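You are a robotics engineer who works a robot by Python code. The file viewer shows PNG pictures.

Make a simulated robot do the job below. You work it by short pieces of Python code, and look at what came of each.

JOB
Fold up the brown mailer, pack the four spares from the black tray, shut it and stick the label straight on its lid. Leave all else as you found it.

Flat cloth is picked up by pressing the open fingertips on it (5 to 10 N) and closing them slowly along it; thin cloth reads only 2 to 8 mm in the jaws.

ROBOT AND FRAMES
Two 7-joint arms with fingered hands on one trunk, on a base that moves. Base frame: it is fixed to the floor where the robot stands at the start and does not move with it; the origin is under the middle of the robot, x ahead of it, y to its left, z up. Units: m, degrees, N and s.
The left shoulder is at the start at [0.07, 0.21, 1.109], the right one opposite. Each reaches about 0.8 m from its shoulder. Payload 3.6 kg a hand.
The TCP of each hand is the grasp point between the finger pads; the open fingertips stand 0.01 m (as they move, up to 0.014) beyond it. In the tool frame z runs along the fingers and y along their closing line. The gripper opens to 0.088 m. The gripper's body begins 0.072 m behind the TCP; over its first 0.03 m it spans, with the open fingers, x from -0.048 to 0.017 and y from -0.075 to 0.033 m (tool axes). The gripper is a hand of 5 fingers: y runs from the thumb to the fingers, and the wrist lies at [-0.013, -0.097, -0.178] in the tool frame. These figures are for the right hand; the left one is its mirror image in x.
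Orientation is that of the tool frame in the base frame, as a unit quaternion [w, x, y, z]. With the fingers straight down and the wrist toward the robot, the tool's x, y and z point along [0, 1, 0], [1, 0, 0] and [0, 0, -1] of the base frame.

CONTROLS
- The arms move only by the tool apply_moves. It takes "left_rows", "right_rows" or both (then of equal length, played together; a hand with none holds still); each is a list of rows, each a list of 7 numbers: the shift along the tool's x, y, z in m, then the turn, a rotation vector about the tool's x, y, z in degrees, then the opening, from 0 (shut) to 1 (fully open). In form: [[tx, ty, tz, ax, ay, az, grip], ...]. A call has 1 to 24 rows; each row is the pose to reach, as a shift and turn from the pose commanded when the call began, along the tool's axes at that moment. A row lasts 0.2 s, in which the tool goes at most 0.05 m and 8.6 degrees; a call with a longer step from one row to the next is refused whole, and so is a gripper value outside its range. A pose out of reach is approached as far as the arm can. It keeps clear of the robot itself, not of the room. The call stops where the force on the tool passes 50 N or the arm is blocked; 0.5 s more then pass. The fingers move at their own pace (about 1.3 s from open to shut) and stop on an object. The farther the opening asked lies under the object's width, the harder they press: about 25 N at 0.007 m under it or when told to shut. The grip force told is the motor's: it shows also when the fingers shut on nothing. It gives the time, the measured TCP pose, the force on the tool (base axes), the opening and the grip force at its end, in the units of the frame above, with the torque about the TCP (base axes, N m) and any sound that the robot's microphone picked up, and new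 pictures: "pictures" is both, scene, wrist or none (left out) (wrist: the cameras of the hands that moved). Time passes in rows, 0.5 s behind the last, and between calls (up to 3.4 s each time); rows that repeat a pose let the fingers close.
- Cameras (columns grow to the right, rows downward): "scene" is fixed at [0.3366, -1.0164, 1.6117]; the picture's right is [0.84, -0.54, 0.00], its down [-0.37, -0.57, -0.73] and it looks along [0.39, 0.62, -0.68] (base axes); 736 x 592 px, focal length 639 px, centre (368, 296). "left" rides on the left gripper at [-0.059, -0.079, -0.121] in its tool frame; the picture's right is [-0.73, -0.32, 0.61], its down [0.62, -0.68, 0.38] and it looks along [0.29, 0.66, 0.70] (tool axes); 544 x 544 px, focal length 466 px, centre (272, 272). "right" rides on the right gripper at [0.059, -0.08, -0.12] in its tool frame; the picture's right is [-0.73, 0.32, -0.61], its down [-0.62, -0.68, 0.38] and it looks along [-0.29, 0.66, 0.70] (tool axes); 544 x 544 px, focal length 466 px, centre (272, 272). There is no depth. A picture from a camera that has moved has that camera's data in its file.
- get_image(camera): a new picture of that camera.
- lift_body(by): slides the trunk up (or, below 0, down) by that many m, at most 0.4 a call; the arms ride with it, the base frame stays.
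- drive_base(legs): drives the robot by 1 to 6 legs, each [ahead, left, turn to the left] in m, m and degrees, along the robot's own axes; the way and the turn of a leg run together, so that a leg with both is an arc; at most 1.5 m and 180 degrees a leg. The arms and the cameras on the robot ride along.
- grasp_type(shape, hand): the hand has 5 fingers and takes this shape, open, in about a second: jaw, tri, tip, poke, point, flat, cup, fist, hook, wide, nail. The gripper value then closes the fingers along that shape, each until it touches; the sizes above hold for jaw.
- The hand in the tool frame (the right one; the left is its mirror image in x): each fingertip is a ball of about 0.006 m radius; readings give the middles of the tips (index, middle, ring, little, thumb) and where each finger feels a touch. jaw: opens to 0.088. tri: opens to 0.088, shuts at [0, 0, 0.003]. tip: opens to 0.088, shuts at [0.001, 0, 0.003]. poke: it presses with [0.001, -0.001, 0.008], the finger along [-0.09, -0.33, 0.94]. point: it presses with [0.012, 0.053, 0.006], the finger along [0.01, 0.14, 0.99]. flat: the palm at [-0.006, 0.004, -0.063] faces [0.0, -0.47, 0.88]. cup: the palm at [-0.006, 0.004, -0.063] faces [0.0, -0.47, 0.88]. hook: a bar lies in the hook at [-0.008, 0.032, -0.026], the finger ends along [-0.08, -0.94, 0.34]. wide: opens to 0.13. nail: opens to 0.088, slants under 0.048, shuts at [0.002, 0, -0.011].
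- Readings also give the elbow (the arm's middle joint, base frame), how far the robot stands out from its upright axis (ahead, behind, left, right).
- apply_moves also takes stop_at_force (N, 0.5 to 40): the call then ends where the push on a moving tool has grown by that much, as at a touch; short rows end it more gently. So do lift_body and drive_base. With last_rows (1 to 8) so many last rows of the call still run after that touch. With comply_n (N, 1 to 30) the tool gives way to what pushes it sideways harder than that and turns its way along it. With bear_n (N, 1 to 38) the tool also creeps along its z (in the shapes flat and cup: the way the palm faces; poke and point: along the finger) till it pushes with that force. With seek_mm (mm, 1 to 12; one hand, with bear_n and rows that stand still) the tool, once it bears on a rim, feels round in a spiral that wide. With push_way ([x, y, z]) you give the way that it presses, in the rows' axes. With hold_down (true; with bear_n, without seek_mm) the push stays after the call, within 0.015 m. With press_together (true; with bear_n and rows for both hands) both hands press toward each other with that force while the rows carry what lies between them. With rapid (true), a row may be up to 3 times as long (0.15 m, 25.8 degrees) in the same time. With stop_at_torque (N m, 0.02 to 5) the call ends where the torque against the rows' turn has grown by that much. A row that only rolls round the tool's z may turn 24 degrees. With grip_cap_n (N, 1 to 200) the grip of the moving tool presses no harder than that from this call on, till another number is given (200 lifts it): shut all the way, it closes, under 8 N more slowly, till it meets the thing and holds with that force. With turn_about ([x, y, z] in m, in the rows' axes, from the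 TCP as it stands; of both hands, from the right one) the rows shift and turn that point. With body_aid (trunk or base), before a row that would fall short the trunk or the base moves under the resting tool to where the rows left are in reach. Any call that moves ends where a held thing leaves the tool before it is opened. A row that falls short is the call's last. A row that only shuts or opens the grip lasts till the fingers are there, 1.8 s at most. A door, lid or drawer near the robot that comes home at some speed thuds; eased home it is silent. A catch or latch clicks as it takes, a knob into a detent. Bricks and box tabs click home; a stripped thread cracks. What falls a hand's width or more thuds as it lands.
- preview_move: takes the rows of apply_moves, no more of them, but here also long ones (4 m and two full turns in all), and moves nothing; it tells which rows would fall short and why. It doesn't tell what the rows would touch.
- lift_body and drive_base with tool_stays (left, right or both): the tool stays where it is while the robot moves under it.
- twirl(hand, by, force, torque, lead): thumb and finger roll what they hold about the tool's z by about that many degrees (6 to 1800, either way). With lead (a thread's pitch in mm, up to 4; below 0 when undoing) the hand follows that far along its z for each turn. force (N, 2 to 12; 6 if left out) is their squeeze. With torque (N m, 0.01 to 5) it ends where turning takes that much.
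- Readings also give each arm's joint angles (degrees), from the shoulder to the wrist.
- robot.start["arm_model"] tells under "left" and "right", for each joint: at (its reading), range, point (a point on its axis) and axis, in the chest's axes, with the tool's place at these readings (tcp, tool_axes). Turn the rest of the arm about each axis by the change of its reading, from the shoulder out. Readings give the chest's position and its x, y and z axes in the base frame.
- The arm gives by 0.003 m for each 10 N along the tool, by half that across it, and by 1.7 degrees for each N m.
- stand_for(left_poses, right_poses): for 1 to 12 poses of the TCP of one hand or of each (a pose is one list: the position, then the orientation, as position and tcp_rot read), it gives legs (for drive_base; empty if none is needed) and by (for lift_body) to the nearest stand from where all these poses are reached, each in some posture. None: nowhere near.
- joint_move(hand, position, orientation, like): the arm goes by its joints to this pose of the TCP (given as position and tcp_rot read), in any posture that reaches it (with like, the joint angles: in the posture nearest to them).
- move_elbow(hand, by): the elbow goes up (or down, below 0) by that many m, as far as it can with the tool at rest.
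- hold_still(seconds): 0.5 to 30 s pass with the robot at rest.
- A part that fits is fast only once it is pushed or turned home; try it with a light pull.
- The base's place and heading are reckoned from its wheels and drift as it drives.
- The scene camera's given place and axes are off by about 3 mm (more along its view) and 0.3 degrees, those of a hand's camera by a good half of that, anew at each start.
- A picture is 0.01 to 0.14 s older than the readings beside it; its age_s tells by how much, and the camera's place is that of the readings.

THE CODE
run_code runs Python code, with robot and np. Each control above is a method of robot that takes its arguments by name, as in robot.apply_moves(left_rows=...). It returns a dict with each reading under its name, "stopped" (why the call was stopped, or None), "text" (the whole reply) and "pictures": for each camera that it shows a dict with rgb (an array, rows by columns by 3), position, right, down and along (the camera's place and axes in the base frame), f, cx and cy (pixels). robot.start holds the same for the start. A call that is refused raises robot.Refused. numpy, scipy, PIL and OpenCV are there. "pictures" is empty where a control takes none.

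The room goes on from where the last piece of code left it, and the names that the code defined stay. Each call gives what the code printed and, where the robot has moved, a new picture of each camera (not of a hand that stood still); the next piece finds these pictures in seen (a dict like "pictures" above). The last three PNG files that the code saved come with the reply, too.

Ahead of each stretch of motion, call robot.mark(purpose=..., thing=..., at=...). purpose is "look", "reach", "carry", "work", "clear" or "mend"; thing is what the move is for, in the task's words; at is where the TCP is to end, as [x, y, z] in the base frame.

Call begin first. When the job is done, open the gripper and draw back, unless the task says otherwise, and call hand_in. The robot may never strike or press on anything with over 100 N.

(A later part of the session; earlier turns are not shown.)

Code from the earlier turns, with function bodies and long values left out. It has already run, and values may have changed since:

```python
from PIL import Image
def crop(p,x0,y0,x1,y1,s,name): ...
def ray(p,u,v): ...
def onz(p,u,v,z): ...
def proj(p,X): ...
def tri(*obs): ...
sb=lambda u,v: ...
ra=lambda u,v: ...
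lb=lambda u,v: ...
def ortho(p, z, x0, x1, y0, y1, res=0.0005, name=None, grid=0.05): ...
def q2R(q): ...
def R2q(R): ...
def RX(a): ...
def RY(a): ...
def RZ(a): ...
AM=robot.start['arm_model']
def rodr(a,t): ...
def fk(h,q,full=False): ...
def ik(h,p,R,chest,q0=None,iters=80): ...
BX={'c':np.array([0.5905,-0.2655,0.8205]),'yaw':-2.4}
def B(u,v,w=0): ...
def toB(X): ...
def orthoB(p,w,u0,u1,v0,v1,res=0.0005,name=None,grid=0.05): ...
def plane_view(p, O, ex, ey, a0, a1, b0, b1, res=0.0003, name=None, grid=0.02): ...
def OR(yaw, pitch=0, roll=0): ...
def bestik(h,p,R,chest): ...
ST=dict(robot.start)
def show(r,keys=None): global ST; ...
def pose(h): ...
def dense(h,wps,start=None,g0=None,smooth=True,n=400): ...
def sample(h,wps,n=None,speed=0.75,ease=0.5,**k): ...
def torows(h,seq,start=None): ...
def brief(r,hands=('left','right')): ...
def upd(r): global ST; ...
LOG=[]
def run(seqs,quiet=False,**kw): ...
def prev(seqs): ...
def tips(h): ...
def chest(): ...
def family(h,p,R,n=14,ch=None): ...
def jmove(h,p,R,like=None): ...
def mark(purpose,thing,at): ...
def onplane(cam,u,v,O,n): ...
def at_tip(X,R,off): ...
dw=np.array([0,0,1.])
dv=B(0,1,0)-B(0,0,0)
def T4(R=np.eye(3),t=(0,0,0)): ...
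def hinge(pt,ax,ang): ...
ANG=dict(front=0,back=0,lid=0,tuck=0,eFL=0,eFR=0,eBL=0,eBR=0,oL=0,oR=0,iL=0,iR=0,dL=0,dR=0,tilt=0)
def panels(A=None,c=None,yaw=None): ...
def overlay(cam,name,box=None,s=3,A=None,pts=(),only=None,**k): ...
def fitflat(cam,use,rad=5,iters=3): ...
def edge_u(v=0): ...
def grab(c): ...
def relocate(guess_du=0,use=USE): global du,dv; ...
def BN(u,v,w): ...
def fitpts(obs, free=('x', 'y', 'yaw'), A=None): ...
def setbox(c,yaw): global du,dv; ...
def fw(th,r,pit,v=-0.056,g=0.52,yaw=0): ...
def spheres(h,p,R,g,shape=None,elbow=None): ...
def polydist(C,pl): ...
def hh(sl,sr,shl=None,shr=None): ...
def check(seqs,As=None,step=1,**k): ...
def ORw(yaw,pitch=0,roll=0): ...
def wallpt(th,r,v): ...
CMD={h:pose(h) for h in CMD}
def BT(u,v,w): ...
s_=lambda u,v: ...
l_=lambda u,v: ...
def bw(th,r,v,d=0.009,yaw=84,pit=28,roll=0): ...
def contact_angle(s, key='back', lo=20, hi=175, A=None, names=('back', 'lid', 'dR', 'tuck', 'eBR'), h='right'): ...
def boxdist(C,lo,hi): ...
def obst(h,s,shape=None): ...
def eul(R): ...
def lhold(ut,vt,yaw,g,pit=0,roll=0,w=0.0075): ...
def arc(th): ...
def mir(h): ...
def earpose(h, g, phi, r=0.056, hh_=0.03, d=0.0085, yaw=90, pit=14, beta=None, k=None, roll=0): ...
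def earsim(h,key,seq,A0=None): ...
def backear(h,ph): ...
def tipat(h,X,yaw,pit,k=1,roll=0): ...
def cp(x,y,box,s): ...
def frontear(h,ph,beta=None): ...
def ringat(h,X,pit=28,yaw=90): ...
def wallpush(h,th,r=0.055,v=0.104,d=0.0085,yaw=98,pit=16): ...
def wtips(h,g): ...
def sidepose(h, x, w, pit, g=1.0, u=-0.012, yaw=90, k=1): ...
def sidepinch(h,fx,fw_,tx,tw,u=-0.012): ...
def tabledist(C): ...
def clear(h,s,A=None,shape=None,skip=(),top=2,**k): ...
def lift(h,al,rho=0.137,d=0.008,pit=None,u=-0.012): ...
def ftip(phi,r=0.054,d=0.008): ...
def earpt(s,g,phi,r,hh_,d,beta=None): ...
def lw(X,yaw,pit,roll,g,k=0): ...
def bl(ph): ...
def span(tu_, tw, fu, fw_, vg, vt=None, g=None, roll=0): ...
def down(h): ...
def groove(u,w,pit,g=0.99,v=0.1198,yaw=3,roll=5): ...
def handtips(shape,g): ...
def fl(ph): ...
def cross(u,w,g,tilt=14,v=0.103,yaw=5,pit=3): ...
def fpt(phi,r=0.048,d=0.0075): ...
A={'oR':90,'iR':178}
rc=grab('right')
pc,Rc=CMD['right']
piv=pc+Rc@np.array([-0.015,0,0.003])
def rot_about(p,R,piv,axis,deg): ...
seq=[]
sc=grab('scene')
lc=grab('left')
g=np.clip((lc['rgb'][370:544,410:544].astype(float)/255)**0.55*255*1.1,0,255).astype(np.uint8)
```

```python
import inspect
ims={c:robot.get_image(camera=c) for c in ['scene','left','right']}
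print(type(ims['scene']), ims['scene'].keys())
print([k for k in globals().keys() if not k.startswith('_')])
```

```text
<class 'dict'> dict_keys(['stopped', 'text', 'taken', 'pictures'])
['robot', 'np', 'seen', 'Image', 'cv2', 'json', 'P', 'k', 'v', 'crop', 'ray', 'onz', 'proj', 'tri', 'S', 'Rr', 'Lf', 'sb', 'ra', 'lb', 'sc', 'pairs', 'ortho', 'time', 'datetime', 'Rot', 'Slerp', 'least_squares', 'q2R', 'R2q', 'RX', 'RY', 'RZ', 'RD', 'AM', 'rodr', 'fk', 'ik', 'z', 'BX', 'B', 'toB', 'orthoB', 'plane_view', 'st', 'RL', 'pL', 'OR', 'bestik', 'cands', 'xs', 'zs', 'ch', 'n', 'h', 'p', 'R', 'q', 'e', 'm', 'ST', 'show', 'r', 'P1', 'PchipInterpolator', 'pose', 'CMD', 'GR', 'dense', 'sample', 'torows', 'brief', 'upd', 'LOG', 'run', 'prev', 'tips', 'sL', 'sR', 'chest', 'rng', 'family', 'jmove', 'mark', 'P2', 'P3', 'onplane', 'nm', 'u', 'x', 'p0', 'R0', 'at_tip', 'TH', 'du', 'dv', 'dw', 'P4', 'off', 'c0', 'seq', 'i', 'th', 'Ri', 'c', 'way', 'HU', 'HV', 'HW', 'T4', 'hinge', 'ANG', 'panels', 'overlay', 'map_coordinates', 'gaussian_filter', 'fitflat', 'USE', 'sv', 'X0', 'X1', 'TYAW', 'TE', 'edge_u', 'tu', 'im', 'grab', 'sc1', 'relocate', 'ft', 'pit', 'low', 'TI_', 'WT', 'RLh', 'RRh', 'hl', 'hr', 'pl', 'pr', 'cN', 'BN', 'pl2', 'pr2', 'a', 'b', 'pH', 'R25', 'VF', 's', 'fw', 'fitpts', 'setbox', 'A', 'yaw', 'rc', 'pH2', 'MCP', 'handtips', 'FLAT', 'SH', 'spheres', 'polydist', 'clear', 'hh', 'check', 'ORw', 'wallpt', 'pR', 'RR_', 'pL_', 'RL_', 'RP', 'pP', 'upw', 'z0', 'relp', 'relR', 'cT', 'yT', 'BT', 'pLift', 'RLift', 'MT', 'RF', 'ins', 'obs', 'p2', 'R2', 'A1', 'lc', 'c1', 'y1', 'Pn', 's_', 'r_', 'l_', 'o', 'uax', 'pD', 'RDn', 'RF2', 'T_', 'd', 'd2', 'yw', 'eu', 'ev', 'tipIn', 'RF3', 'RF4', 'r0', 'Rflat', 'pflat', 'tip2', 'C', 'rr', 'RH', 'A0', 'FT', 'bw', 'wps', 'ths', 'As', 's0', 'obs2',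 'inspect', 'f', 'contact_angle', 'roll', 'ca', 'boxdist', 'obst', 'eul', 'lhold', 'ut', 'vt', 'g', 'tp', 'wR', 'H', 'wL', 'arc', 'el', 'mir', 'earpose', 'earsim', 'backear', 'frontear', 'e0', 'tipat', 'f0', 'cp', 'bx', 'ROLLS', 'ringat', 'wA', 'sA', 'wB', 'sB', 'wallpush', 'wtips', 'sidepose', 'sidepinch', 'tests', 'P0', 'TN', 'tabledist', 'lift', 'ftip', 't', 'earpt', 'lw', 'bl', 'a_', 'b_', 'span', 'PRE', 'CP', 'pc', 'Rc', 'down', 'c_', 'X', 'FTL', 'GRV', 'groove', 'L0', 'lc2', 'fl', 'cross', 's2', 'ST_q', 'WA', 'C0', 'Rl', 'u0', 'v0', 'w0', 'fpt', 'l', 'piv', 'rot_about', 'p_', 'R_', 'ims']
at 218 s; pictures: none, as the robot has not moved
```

```python
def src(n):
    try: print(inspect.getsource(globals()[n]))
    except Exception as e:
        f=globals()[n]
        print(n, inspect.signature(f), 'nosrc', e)
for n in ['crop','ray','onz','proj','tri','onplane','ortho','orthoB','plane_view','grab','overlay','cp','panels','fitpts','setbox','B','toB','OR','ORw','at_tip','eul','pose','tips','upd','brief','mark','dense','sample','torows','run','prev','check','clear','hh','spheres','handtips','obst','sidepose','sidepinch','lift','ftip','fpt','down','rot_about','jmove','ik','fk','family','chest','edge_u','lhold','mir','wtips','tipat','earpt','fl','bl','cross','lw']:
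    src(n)
```

```text
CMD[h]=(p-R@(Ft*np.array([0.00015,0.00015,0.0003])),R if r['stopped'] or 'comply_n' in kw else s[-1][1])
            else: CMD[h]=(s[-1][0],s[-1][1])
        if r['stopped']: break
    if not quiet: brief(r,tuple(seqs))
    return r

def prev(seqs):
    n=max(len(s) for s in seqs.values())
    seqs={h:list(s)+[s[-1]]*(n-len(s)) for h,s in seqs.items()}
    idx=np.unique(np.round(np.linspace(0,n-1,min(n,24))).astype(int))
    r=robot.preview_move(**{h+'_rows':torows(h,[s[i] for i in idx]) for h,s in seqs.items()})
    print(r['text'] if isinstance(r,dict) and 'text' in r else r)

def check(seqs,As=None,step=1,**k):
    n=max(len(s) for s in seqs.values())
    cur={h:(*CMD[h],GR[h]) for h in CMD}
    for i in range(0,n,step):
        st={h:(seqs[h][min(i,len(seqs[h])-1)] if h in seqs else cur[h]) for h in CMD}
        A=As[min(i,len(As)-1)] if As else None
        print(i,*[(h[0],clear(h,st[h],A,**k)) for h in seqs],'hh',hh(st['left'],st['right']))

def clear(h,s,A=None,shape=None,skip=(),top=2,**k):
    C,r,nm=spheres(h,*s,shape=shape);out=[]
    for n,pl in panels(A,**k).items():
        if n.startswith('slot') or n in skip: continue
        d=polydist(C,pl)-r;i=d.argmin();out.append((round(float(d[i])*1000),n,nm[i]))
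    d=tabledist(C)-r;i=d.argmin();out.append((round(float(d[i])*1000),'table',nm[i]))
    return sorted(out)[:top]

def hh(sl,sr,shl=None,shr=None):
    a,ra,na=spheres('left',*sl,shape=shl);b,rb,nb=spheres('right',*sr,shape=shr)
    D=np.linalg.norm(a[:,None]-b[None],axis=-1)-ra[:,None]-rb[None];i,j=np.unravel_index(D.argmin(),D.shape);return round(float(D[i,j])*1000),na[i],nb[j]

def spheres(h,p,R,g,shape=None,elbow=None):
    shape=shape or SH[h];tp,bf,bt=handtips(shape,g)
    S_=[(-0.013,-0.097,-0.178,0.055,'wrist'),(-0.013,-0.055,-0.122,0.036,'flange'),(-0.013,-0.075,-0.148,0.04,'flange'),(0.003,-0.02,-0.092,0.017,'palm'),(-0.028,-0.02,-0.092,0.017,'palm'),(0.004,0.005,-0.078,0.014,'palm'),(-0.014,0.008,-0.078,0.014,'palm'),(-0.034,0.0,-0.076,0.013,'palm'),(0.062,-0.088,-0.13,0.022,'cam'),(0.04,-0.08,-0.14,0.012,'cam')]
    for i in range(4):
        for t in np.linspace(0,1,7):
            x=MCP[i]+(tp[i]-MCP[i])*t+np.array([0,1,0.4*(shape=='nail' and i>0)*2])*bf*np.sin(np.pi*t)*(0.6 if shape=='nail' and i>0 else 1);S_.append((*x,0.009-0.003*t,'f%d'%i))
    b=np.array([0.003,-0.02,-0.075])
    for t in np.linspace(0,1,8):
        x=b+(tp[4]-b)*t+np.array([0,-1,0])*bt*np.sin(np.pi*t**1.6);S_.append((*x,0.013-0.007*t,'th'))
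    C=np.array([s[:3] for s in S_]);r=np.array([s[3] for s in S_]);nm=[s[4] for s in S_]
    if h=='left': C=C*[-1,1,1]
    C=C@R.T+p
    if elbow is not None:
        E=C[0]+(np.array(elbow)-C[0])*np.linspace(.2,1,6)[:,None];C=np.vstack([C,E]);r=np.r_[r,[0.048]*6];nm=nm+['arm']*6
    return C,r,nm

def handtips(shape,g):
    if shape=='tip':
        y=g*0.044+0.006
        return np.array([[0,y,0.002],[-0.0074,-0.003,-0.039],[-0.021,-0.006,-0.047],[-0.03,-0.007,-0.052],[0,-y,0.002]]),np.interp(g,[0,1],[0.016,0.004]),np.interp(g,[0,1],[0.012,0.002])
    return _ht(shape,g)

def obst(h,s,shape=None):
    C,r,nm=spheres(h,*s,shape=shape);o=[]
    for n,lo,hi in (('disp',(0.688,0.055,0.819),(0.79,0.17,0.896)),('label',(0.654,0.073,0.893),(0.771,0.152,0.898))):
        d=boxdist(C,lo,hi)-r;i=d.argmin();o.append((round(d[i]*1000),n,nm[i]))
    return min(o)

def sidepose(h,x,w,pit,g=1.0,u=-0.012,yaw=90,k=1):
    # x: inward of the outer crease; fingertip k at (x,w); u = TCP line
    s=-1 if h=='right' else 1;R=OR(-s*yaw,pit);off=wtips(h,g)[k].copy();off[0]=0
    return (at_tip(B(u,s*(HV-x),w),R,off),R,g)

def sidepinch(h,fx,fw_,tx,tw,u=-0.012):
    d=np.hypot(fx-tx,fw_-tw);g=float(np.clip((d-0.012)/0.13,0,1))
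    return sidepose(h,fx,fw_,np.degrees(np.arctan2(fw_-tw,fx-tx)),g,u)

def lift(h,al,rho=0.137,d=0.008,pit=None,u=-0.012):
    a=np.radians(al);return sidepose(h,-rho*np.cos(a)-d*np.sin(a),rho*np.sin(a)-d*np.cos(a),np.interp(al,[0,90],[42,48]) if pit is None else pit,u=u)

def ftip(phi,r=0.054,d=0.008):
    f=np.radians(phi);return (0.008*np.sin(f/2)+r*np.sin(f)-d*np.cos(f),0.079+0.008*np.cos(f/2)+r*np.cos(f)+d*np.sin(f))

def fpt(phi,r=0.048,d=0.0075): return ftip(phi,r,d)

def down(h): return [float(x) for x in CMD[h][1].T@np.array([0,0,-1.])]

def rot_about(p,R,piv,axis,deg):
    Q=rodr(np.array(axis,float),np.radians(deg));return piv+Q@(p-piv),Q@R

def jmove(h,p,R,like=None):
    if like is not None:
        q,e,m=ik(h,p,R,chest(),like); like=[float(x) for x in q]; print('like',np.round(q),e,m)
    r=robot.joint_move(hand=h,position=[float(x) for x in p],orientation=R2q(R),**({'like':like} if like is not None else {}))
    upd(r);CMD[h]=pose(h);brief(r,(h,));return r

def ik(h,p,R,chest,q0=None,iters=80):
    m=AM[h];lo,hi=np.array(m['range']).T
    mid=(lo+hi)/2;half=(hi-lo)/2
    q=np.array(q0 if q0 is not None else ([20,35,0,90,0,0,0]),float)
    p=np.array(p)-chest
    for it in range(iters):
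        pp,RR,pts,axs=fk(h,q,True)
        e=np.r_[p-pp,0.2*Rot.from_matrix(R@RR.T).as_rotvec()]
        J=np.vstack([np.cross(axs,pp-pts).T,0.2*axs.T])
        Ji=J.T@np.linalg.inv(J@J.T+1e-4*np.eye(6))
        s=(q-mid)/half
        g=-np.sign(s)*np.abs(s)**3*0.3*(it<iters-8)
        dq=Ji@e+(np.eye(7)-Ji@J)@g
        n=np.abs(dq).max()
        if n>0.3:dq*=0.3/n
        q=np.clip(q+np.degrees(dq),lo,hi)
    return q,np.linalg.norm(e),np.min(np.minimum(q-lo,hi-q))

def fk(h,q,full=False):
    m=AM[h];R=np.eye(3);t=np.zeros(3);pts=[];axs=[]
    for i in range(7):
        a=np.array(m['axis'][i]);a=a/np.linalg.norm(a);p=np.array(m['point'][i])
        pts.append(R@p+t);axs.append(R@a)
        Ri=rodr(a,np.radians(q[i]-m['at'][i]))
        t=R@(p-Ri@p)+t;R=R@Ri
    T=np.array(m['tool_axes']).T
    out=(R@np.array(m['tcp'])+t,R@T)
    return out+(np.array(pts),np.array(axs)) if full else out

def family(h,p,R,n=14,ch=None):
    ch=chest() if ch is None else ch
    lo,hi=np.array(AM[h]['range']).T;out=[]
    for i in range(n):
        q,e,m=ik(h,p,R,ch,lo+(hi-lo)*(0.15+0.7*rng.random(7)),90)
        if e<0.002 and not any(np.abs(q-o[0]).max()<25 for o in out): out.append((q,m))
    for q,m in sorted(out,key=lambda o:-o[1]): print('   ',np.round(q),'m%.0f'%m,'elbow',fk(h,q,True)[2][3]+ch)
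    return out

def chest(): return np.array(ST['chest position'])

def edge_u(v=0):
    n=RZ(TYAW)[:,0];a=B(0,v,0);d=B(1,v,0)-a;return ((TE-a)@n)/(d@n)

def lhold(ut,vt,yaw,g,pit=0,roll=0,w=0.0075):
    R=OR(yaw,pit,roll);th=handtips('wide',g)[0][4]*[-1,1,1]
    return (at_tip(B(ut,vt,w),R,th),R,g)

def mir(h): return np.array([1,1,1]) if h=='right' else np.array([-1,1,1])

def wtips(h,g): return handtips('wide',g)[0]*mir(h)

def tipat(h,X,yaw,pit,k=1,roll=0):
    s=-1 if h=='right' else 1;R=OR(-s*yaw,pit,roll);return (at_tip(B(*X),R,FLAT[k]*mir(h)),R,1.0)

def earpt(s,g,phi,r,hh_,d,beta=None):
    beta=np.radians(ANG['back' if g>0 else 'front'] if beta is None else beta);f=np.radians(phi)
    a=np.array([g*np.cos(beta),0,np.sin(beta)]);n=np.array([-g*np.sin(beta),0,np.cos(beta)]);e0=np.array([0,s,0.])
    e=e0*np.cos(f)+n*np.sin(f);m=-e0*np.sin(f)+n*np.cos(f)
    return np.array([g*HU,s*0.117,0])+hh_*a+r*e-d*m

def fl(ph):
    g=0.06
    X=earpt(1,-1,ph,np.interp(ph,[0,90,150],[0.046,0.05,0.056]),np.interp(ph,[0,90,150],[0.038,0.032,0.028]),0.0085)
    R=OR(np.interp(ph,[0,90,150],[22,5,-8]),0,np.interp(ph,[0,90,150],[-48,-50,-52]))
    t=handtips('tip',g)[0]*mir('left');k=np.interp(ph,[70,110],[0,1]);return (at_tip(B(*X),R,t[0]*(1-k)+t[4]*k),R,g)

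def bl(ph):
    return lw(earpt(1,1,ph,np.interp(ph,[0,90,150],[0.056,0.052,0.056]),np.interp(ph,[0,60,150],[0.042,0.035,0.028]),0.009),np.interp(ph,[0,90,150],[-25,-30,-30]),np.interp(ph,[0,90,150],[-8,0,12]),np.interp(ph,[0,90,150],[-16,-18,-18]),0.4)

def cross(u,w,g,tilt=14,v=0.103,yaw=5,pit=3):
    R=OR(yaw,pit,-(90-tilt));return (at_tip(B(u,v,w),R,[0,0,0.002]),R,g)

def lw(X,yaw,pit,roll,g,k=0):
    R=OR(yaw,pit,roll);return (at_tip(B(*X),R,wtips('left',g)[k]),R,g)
at 218 s; pictures: none, as the robot has not moved
```

```python
for c in ['scene','left','right']:
    Image.fromarray(ims[c]['pictures'][c]['rgb']).save(f'now_{c}.png')
print(ANG, BX)
```

```text
{'front': 89.86830174606764, 'back': 89.07798779101849, 'lid': 7, 'tuck': 0, 'eFL': 42, 'eFR': 90, 'eBL': 80, 'eBR': 90, 'oL': 0, 'oR': 90, 'iL': 0, 'iR': 118, 'dL': 0, 'dR': 10, 'tilt': 0} {'c': array([ 0.5196, -0.1991,  0.8205]), 'yaw': -29.24509256416439, 'piv': -0.0765}
at 218 s; pictures: now_scene.png, now_left.png, now_right.png
```

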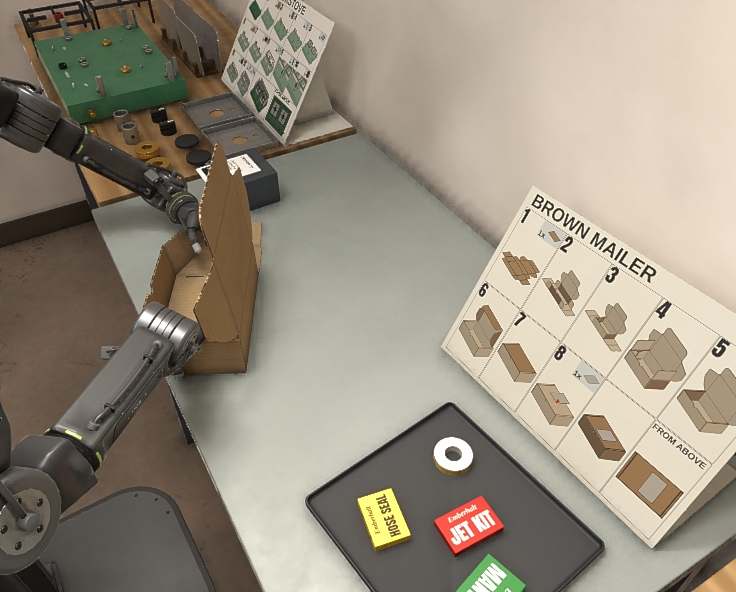

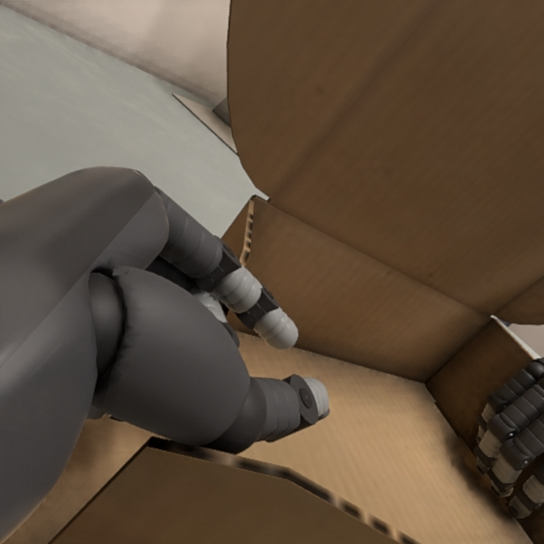

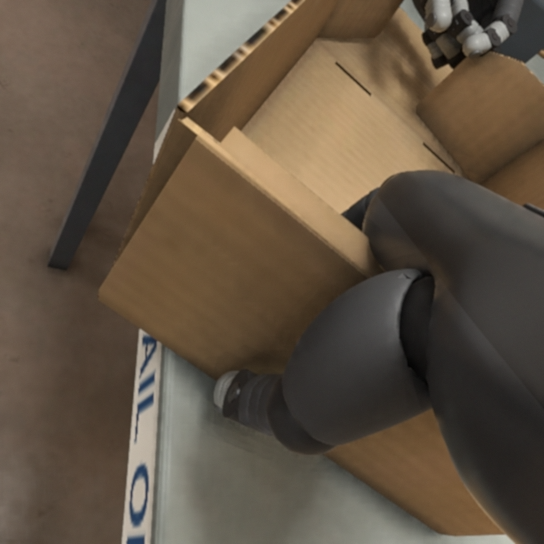

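```python
I={c:ims[c]['pictures'][c] for c in ims}
ANG.update(iR=180,oR=90,front=85,back=87)
overlay(I['scene'],'o1.png',(90,130,310,400),4)
overlay(I['right'],'o2.png',None,2)
overlay(I['left'],'o3.png',None,2)
```

```text
at 218 s; pictures: o1.png, o2.png, o3.png
```

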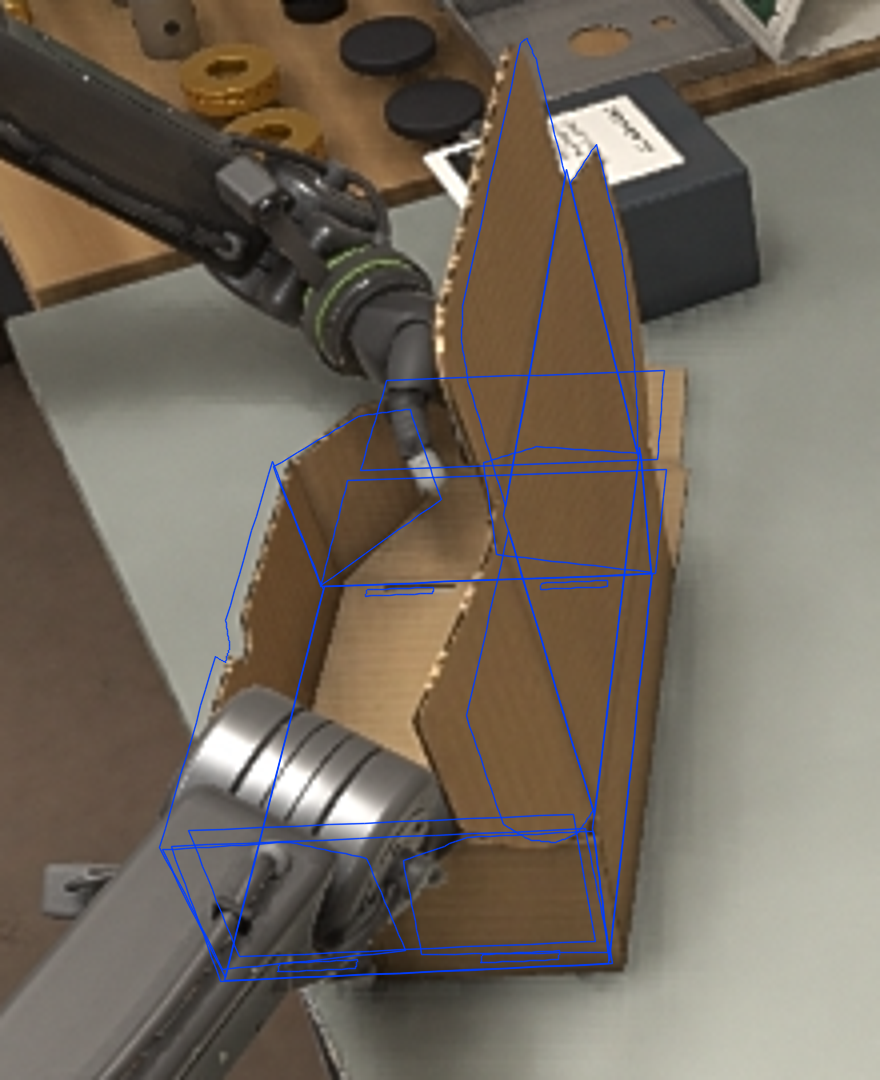

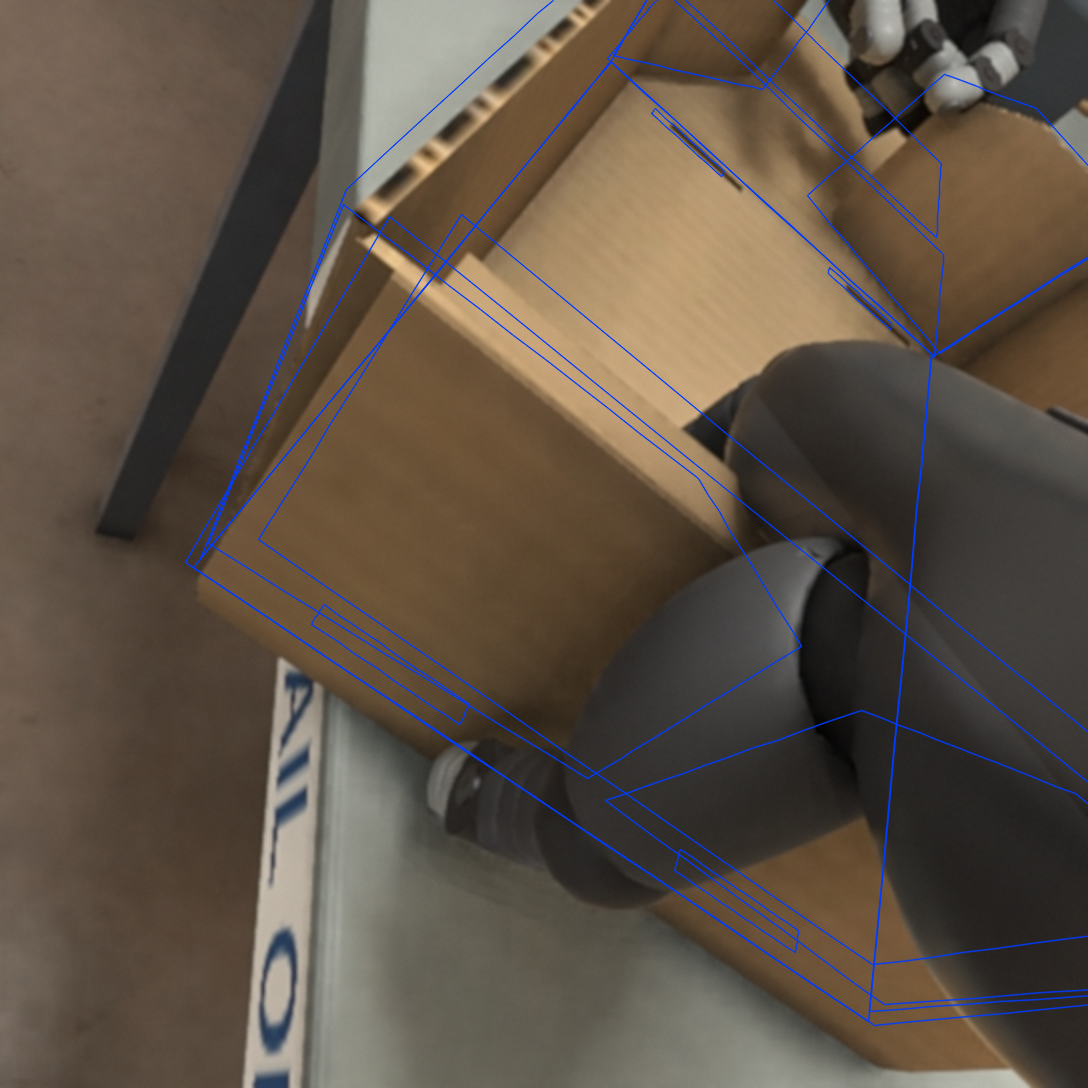

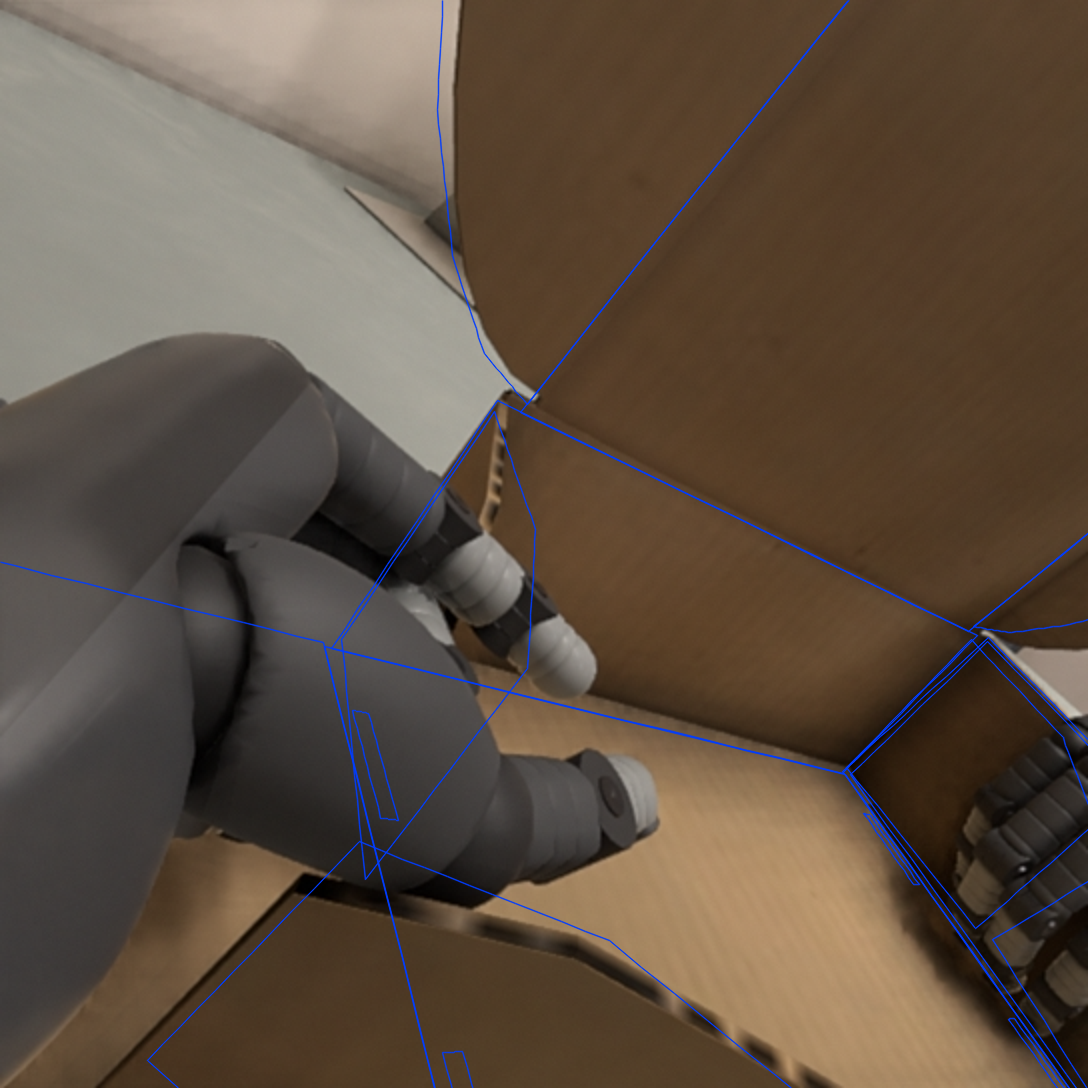

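```python
bx=(90,130,310,400)
obs=[(I['scene'],'slotL-1',2,*cp(384,586,bx,4)),(I['scene'],'slotL-1',3,*cp(456,585,bx,4)),(I['scene'],'iL',2,*cp(687,368,bx,4)),(I['scene'],'base',1,*cp(621,968,bx,4)),
(I['right'],'slotL-1',2,335,61.5),(I['right'],'slotL-1',3,370.5,95),(I['right'],'slotL1',3,423,143),(I['right'],'oR',0,100,295),(I['right'],'oR',3,440,530),(I['left'],'back',2,254,196),(I['left'],'back',1,492,316),(I['right'],'oR',1,179,120)]
A,c,yaw=fitpts(obs,('x','y','yaw','back','oR'))
print(toB(c))
setbox(c,yaw);ANG.update(back=A['back'])
ANG['lid']=10;ANG['eFL']=35;ANG['eBL']=75
overlay(I['scene'],'o1.png',(90,130,310,400),4)
overlay(I['right'],'o2.png',None,2)
overlay(I['left'],'o3.png',None,2)
for h in ('left','right'):
    print(h,toB(pose(h)[0]),eul(pose(h)[1]),ST[h+'_joint angles'],[toB(t).round(4) for t in tips(h)])
print(AM['left']['range'],AM['right']['range'])
```

```text
{'x': np.float64(0.5214), 'y': np.float64(-0.2046), 'yaw': np.float64(-30.8464), 'back': np.float64(86.3165), 'oR': np.float64(86.923)} res [-0.3  1.6 -1.7  1.5 -0.   2.2 -2.8  1.8  0.3  1.9 -1.1  0.1 -1.3  0.8 -7.8 -8.5 -2.8 -0.2 -0.8  0.3 -1.5  1.9  5.7  5.8]
[ 0.0043 -0.0039  0.    ]
left [-0.0108  0.1269  0.0621] [  3.6   4.1 -79.5] [35.0, 31.5, -77.7, 34.4, -6.5, 76.3, 122.3] [array([0.0016, 0.1241, 0.0625]), array([-0.016 ,  0.1659,  0.0625]), array([-0.0198,  0.1773,  0.0489]), array([-0.0187,  0.1829,  0.0404]), array([-0.0247,  0.1236,  0.0606])]
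right [-0.0216 -0.1141  0.0128] [91.8  0.2  5.7] [-8.3, 24.7, -36.9, 108.7, 34.6, -54.4, -25.5] [array([-0.0264, -0.108 ,  0.0097]), array([-0.0121, -0.1071,  0.009 ]), array([ 0.0005, -0.1001,  0.0097]), array([ 0.014 , -0.1047,  0.0212]), array([-0.021 , -0.125 ,  0.0113])]
[[-66.0, 170.0], [-23.0, 147.0], [-147.0, 147.0], [2.0, 144.0], [-164.0, 164.0], [-81.0, 81.0], [-172.0, 172.0]] [[-66.0, 170.0], [-23.0, 147.0], [-147.0, 147.0], [2.0, 144.0], [-164.0, 164.0], [-81.0, 81.0], [-172.0, 172.0]]
at 218 s; pictures: o1.png, o2.png, o3.png
```

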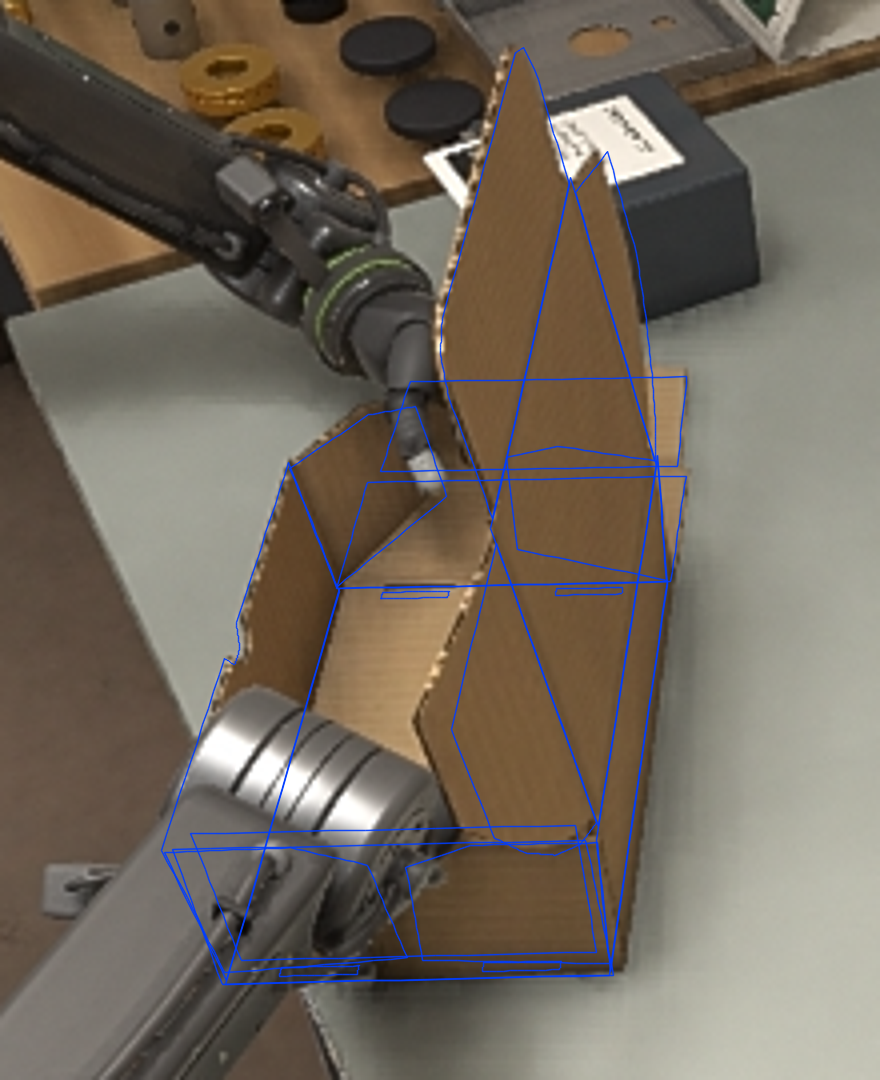

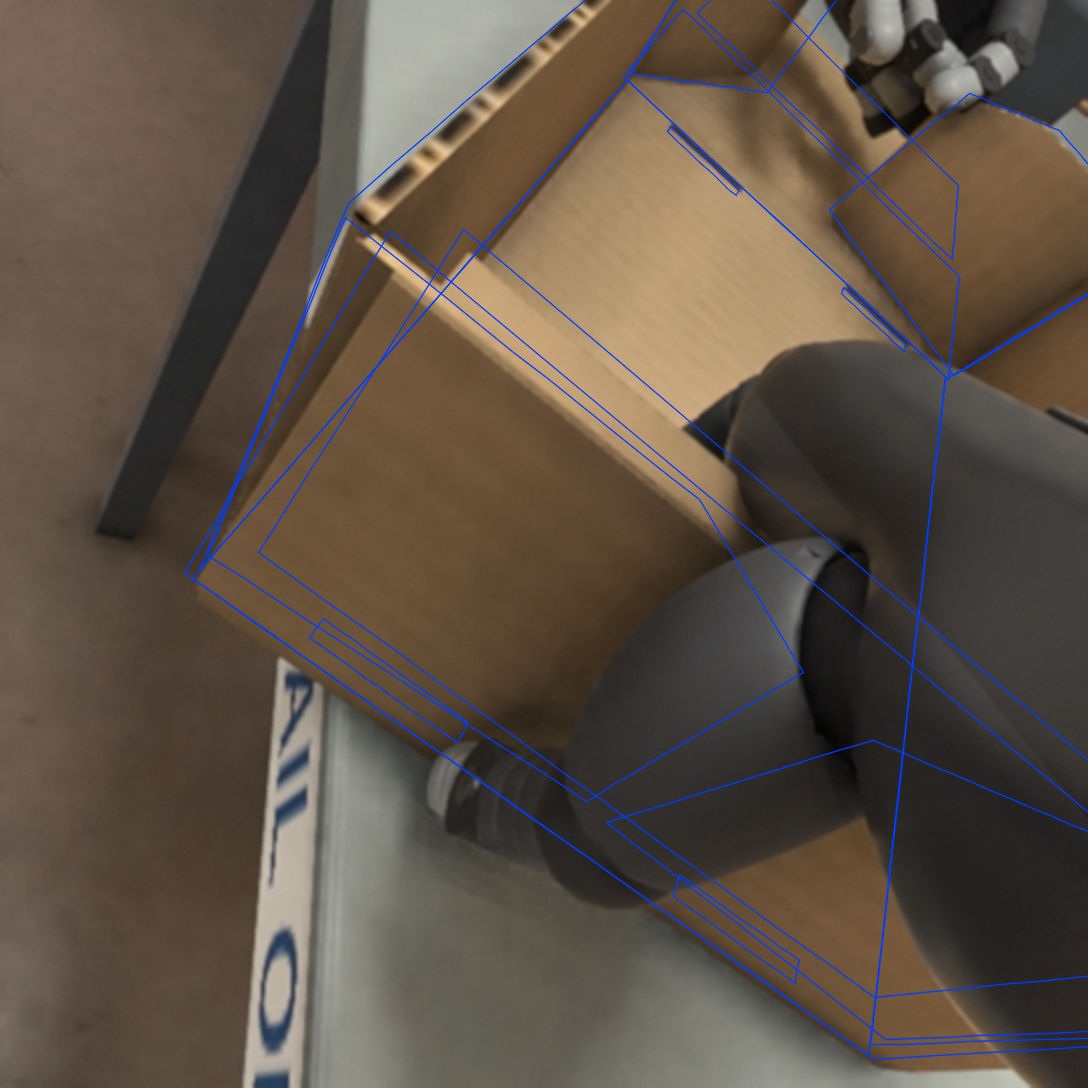

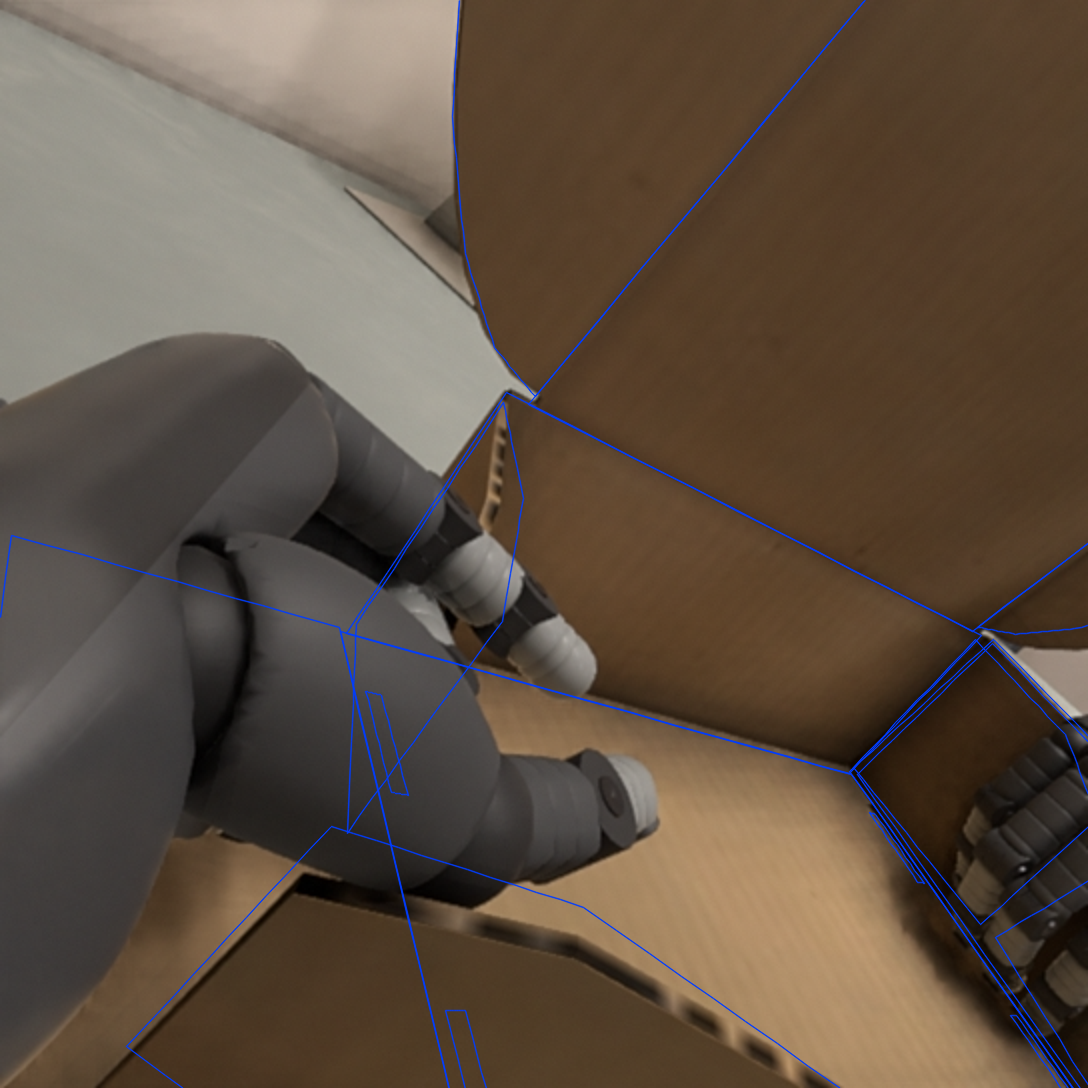

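```python
ANG.update(eFL=33,eBL=72)
p,R,g=fl(35)
print(toB(p),eul(R))
w1=(B(-0.012,0.128,0.088),OR(6,3,-66),0.1)
w2=(B(-0.045,0.155,0.090),OR(15,0,-52),0.06)
sL=sample('left',[w1,w2],8)
q=ST['left_joint angles']
for s in sL:
    q,e,m=ik('left',s[0],s[1],chest(),q)
    print(clear('left',s,top=3),obst('left',s),np.round(q),round(e,4),round(m))
for ph in (35,60,90,120,150,156):
    s=fl(ph);q,e,m=ik('left',s[0],s[1],chest(),q)
    print(ph,clear('left',s,{'eFL':ph,'eBL':85},top=3),obst('left',s),np.round(q),round(e,4),round(m))
prev({'left':sL+[fl(ph) for ph in (35,60,90,120,150,156)]})
```

```text
[-0.0681  0.16    0.0386] [ 15.4  -0.  -48.8]
[(1, 'eBL', 'f0'), (5, 'eFL', 'th'), (31, 'table', 'wrist')] (32, 'label', 'wrist') [ 34.  35. -78.  43.  -6.  70. 123.] 0.0 11
[(9, 'eBL', 'f0'), (12, 'eFL', 'th'), (43, 'front', 'th')] (39, 'label', 'wrist') [ 36.  41. -80.  53.  -5.  62. 122.] 0.0 19
[(15, 'eFL', 'f3'), (17, 'eBL', 'f0'), (45, 'front', 'th')] (51, 'label', 'wrist') [ 38.  46. -83.  62.  -5.  54. 121.] 0.0 27
[(20, 'eFL', 'f3'), (22, 'eBL', 'f0'), (46, 'front', 'th')] (63, 'label', 'flange') [ 39.  50. -85.  70.  -6.  47. 120.] 0.0 34
[(20, 'eFL', 'th'), (24, 'eBL', 'f0'), (44, 'front', 'th')] (74, 'label', 'flange') [ 41.  54. -87.  76.  -4.  39. 119.] 0.0 42
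[(17, 'eFL', 'th'), (31, 'eBL', 'f0'), (40, 'front', 'th')] (76, 'label', 'palm') [ 42.  57. -90.  81.  -3.  33. 118.] 0.0 48
[(14, 'eFL', 'th'), (39, 'front', 'th'), (40, 'eBL', 'f0')] (75, 'label', 'f3') [ 43.  60. -91.  86.  -2.  28. 116.] 0.0 53
[(9, 'eFL', 'th'), (39, 'front', 'th'), (48, 'eBL', 'f0')] (73, 'label', 'f3') [ 43.  63. -92.  88.  -1.  25. 115.] 0.0 55
35 [(-2, 'eFL', 'f0'), (30, 'oL', 'f0'), (31, 'front', 'th')] (77, 'label', 'f3') [ 34.  59. -87.  81.  -1.  26. 108.] 0.0 55
60 [(1, 'eFL', 'f0'), (27, 'front', 'th'), (30, 'oL', 'f0')] (75, 'label', 'palm') [ 38.  56. -89.  78.  -7.  29. 113.] 0.0 52
90 [(0, 'eFL', 'th'), (12, 'eBL', 'f0'), (25, 'front', 'th')] (73, 'label', 'flange') [ 41.  51. -91.  74. -12.  32. 117.] 0.0 49
120 [(-6, 'eBL', 'f0'), (1, 'eFL', 'th'), (27, 'base', 'f0')] (64, 'label', 'wrist') [ 43.  46. -92.  72. -17.  36. 120.] 0.0 45
150 [(-4, 'eBL', 'f1'), (-1, 'eFL', 'th'), (15, 'front', 'th')] (67, 'label', 'wrist') [ 41.  45. -92.  72. -23.  39. 121.] 0.0 42
156 [(-3, 'eFL', 'th'), (2, 'eBL', 'f1'), (10, 'front', 'th')] (72, 'label', 'wrist') [ 41.  46. -92.  73. -22.  38. 121.] 0.0 43
every row is in reach
left fingertips at the last pose, as now bent (base frame): [[0.535, -0.128, 0.85], [0.547, -0.09, 0.872], [0.554, -0.076, 0.866], [0.56, -0.069, 0.861], [0.515, -0.112, 0.85]]
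at 218 s; pictures: scene
```

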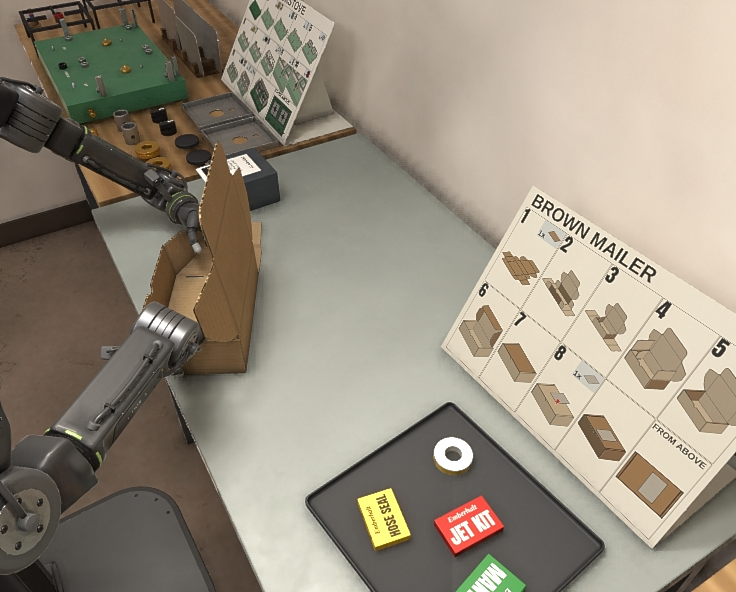

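```python
mark('mend','front left ear of the mailer',w2[0])
sL=sample('left',[w1,w2],6)
r=run({'left':sL},pictures='both')
I['scene']=r['pictures']['scene'];I['left']=r['pictures']['left'];I['right']=grab('right')
overlay(I['scene'],'o1.png',(90,130,310,400),4,A=dict(eFL=55,eBL=80),only=('eFL','eBL','base','front'))
overlay(I['right'],'o2.png',(272,0,544,272),4,A=dict(eFL=55,eBL=80),only=('eFL','eBL','base','front'))
overlay(I['left'],'o3.png',None,2,A=dict(eFL=55,eBL=80),only=('eFL','eBL','base','front'))
```

```text
t 220.4 stopped: None
  left B [-0.044   0.1614  0.0916] cmd-meas [-0.0042 -0.0049 -0.0016] ang 1.4 F [1.0, 0.2, 0.6] T [0.02, 0.03, 0.02] w 0.0049 gf 0.0 
    q [35.6, 63.3, -80.9, 88.9, -14.9, 24.8, 124.9] elbow [0.317, 0.2192, 1.2097]
  | right_touch: [[0.0049, 0.0034, 0.003], [-0.0089, 0.0029, 0.0028], -, -, [-0.0013, -0.0072, 0.0019]]
  | left joints allow a turn about the tool's z of: [60.0, -40.0]
at 220 s; pictures: scene, left, o1.png, o2.png, o3.png
```

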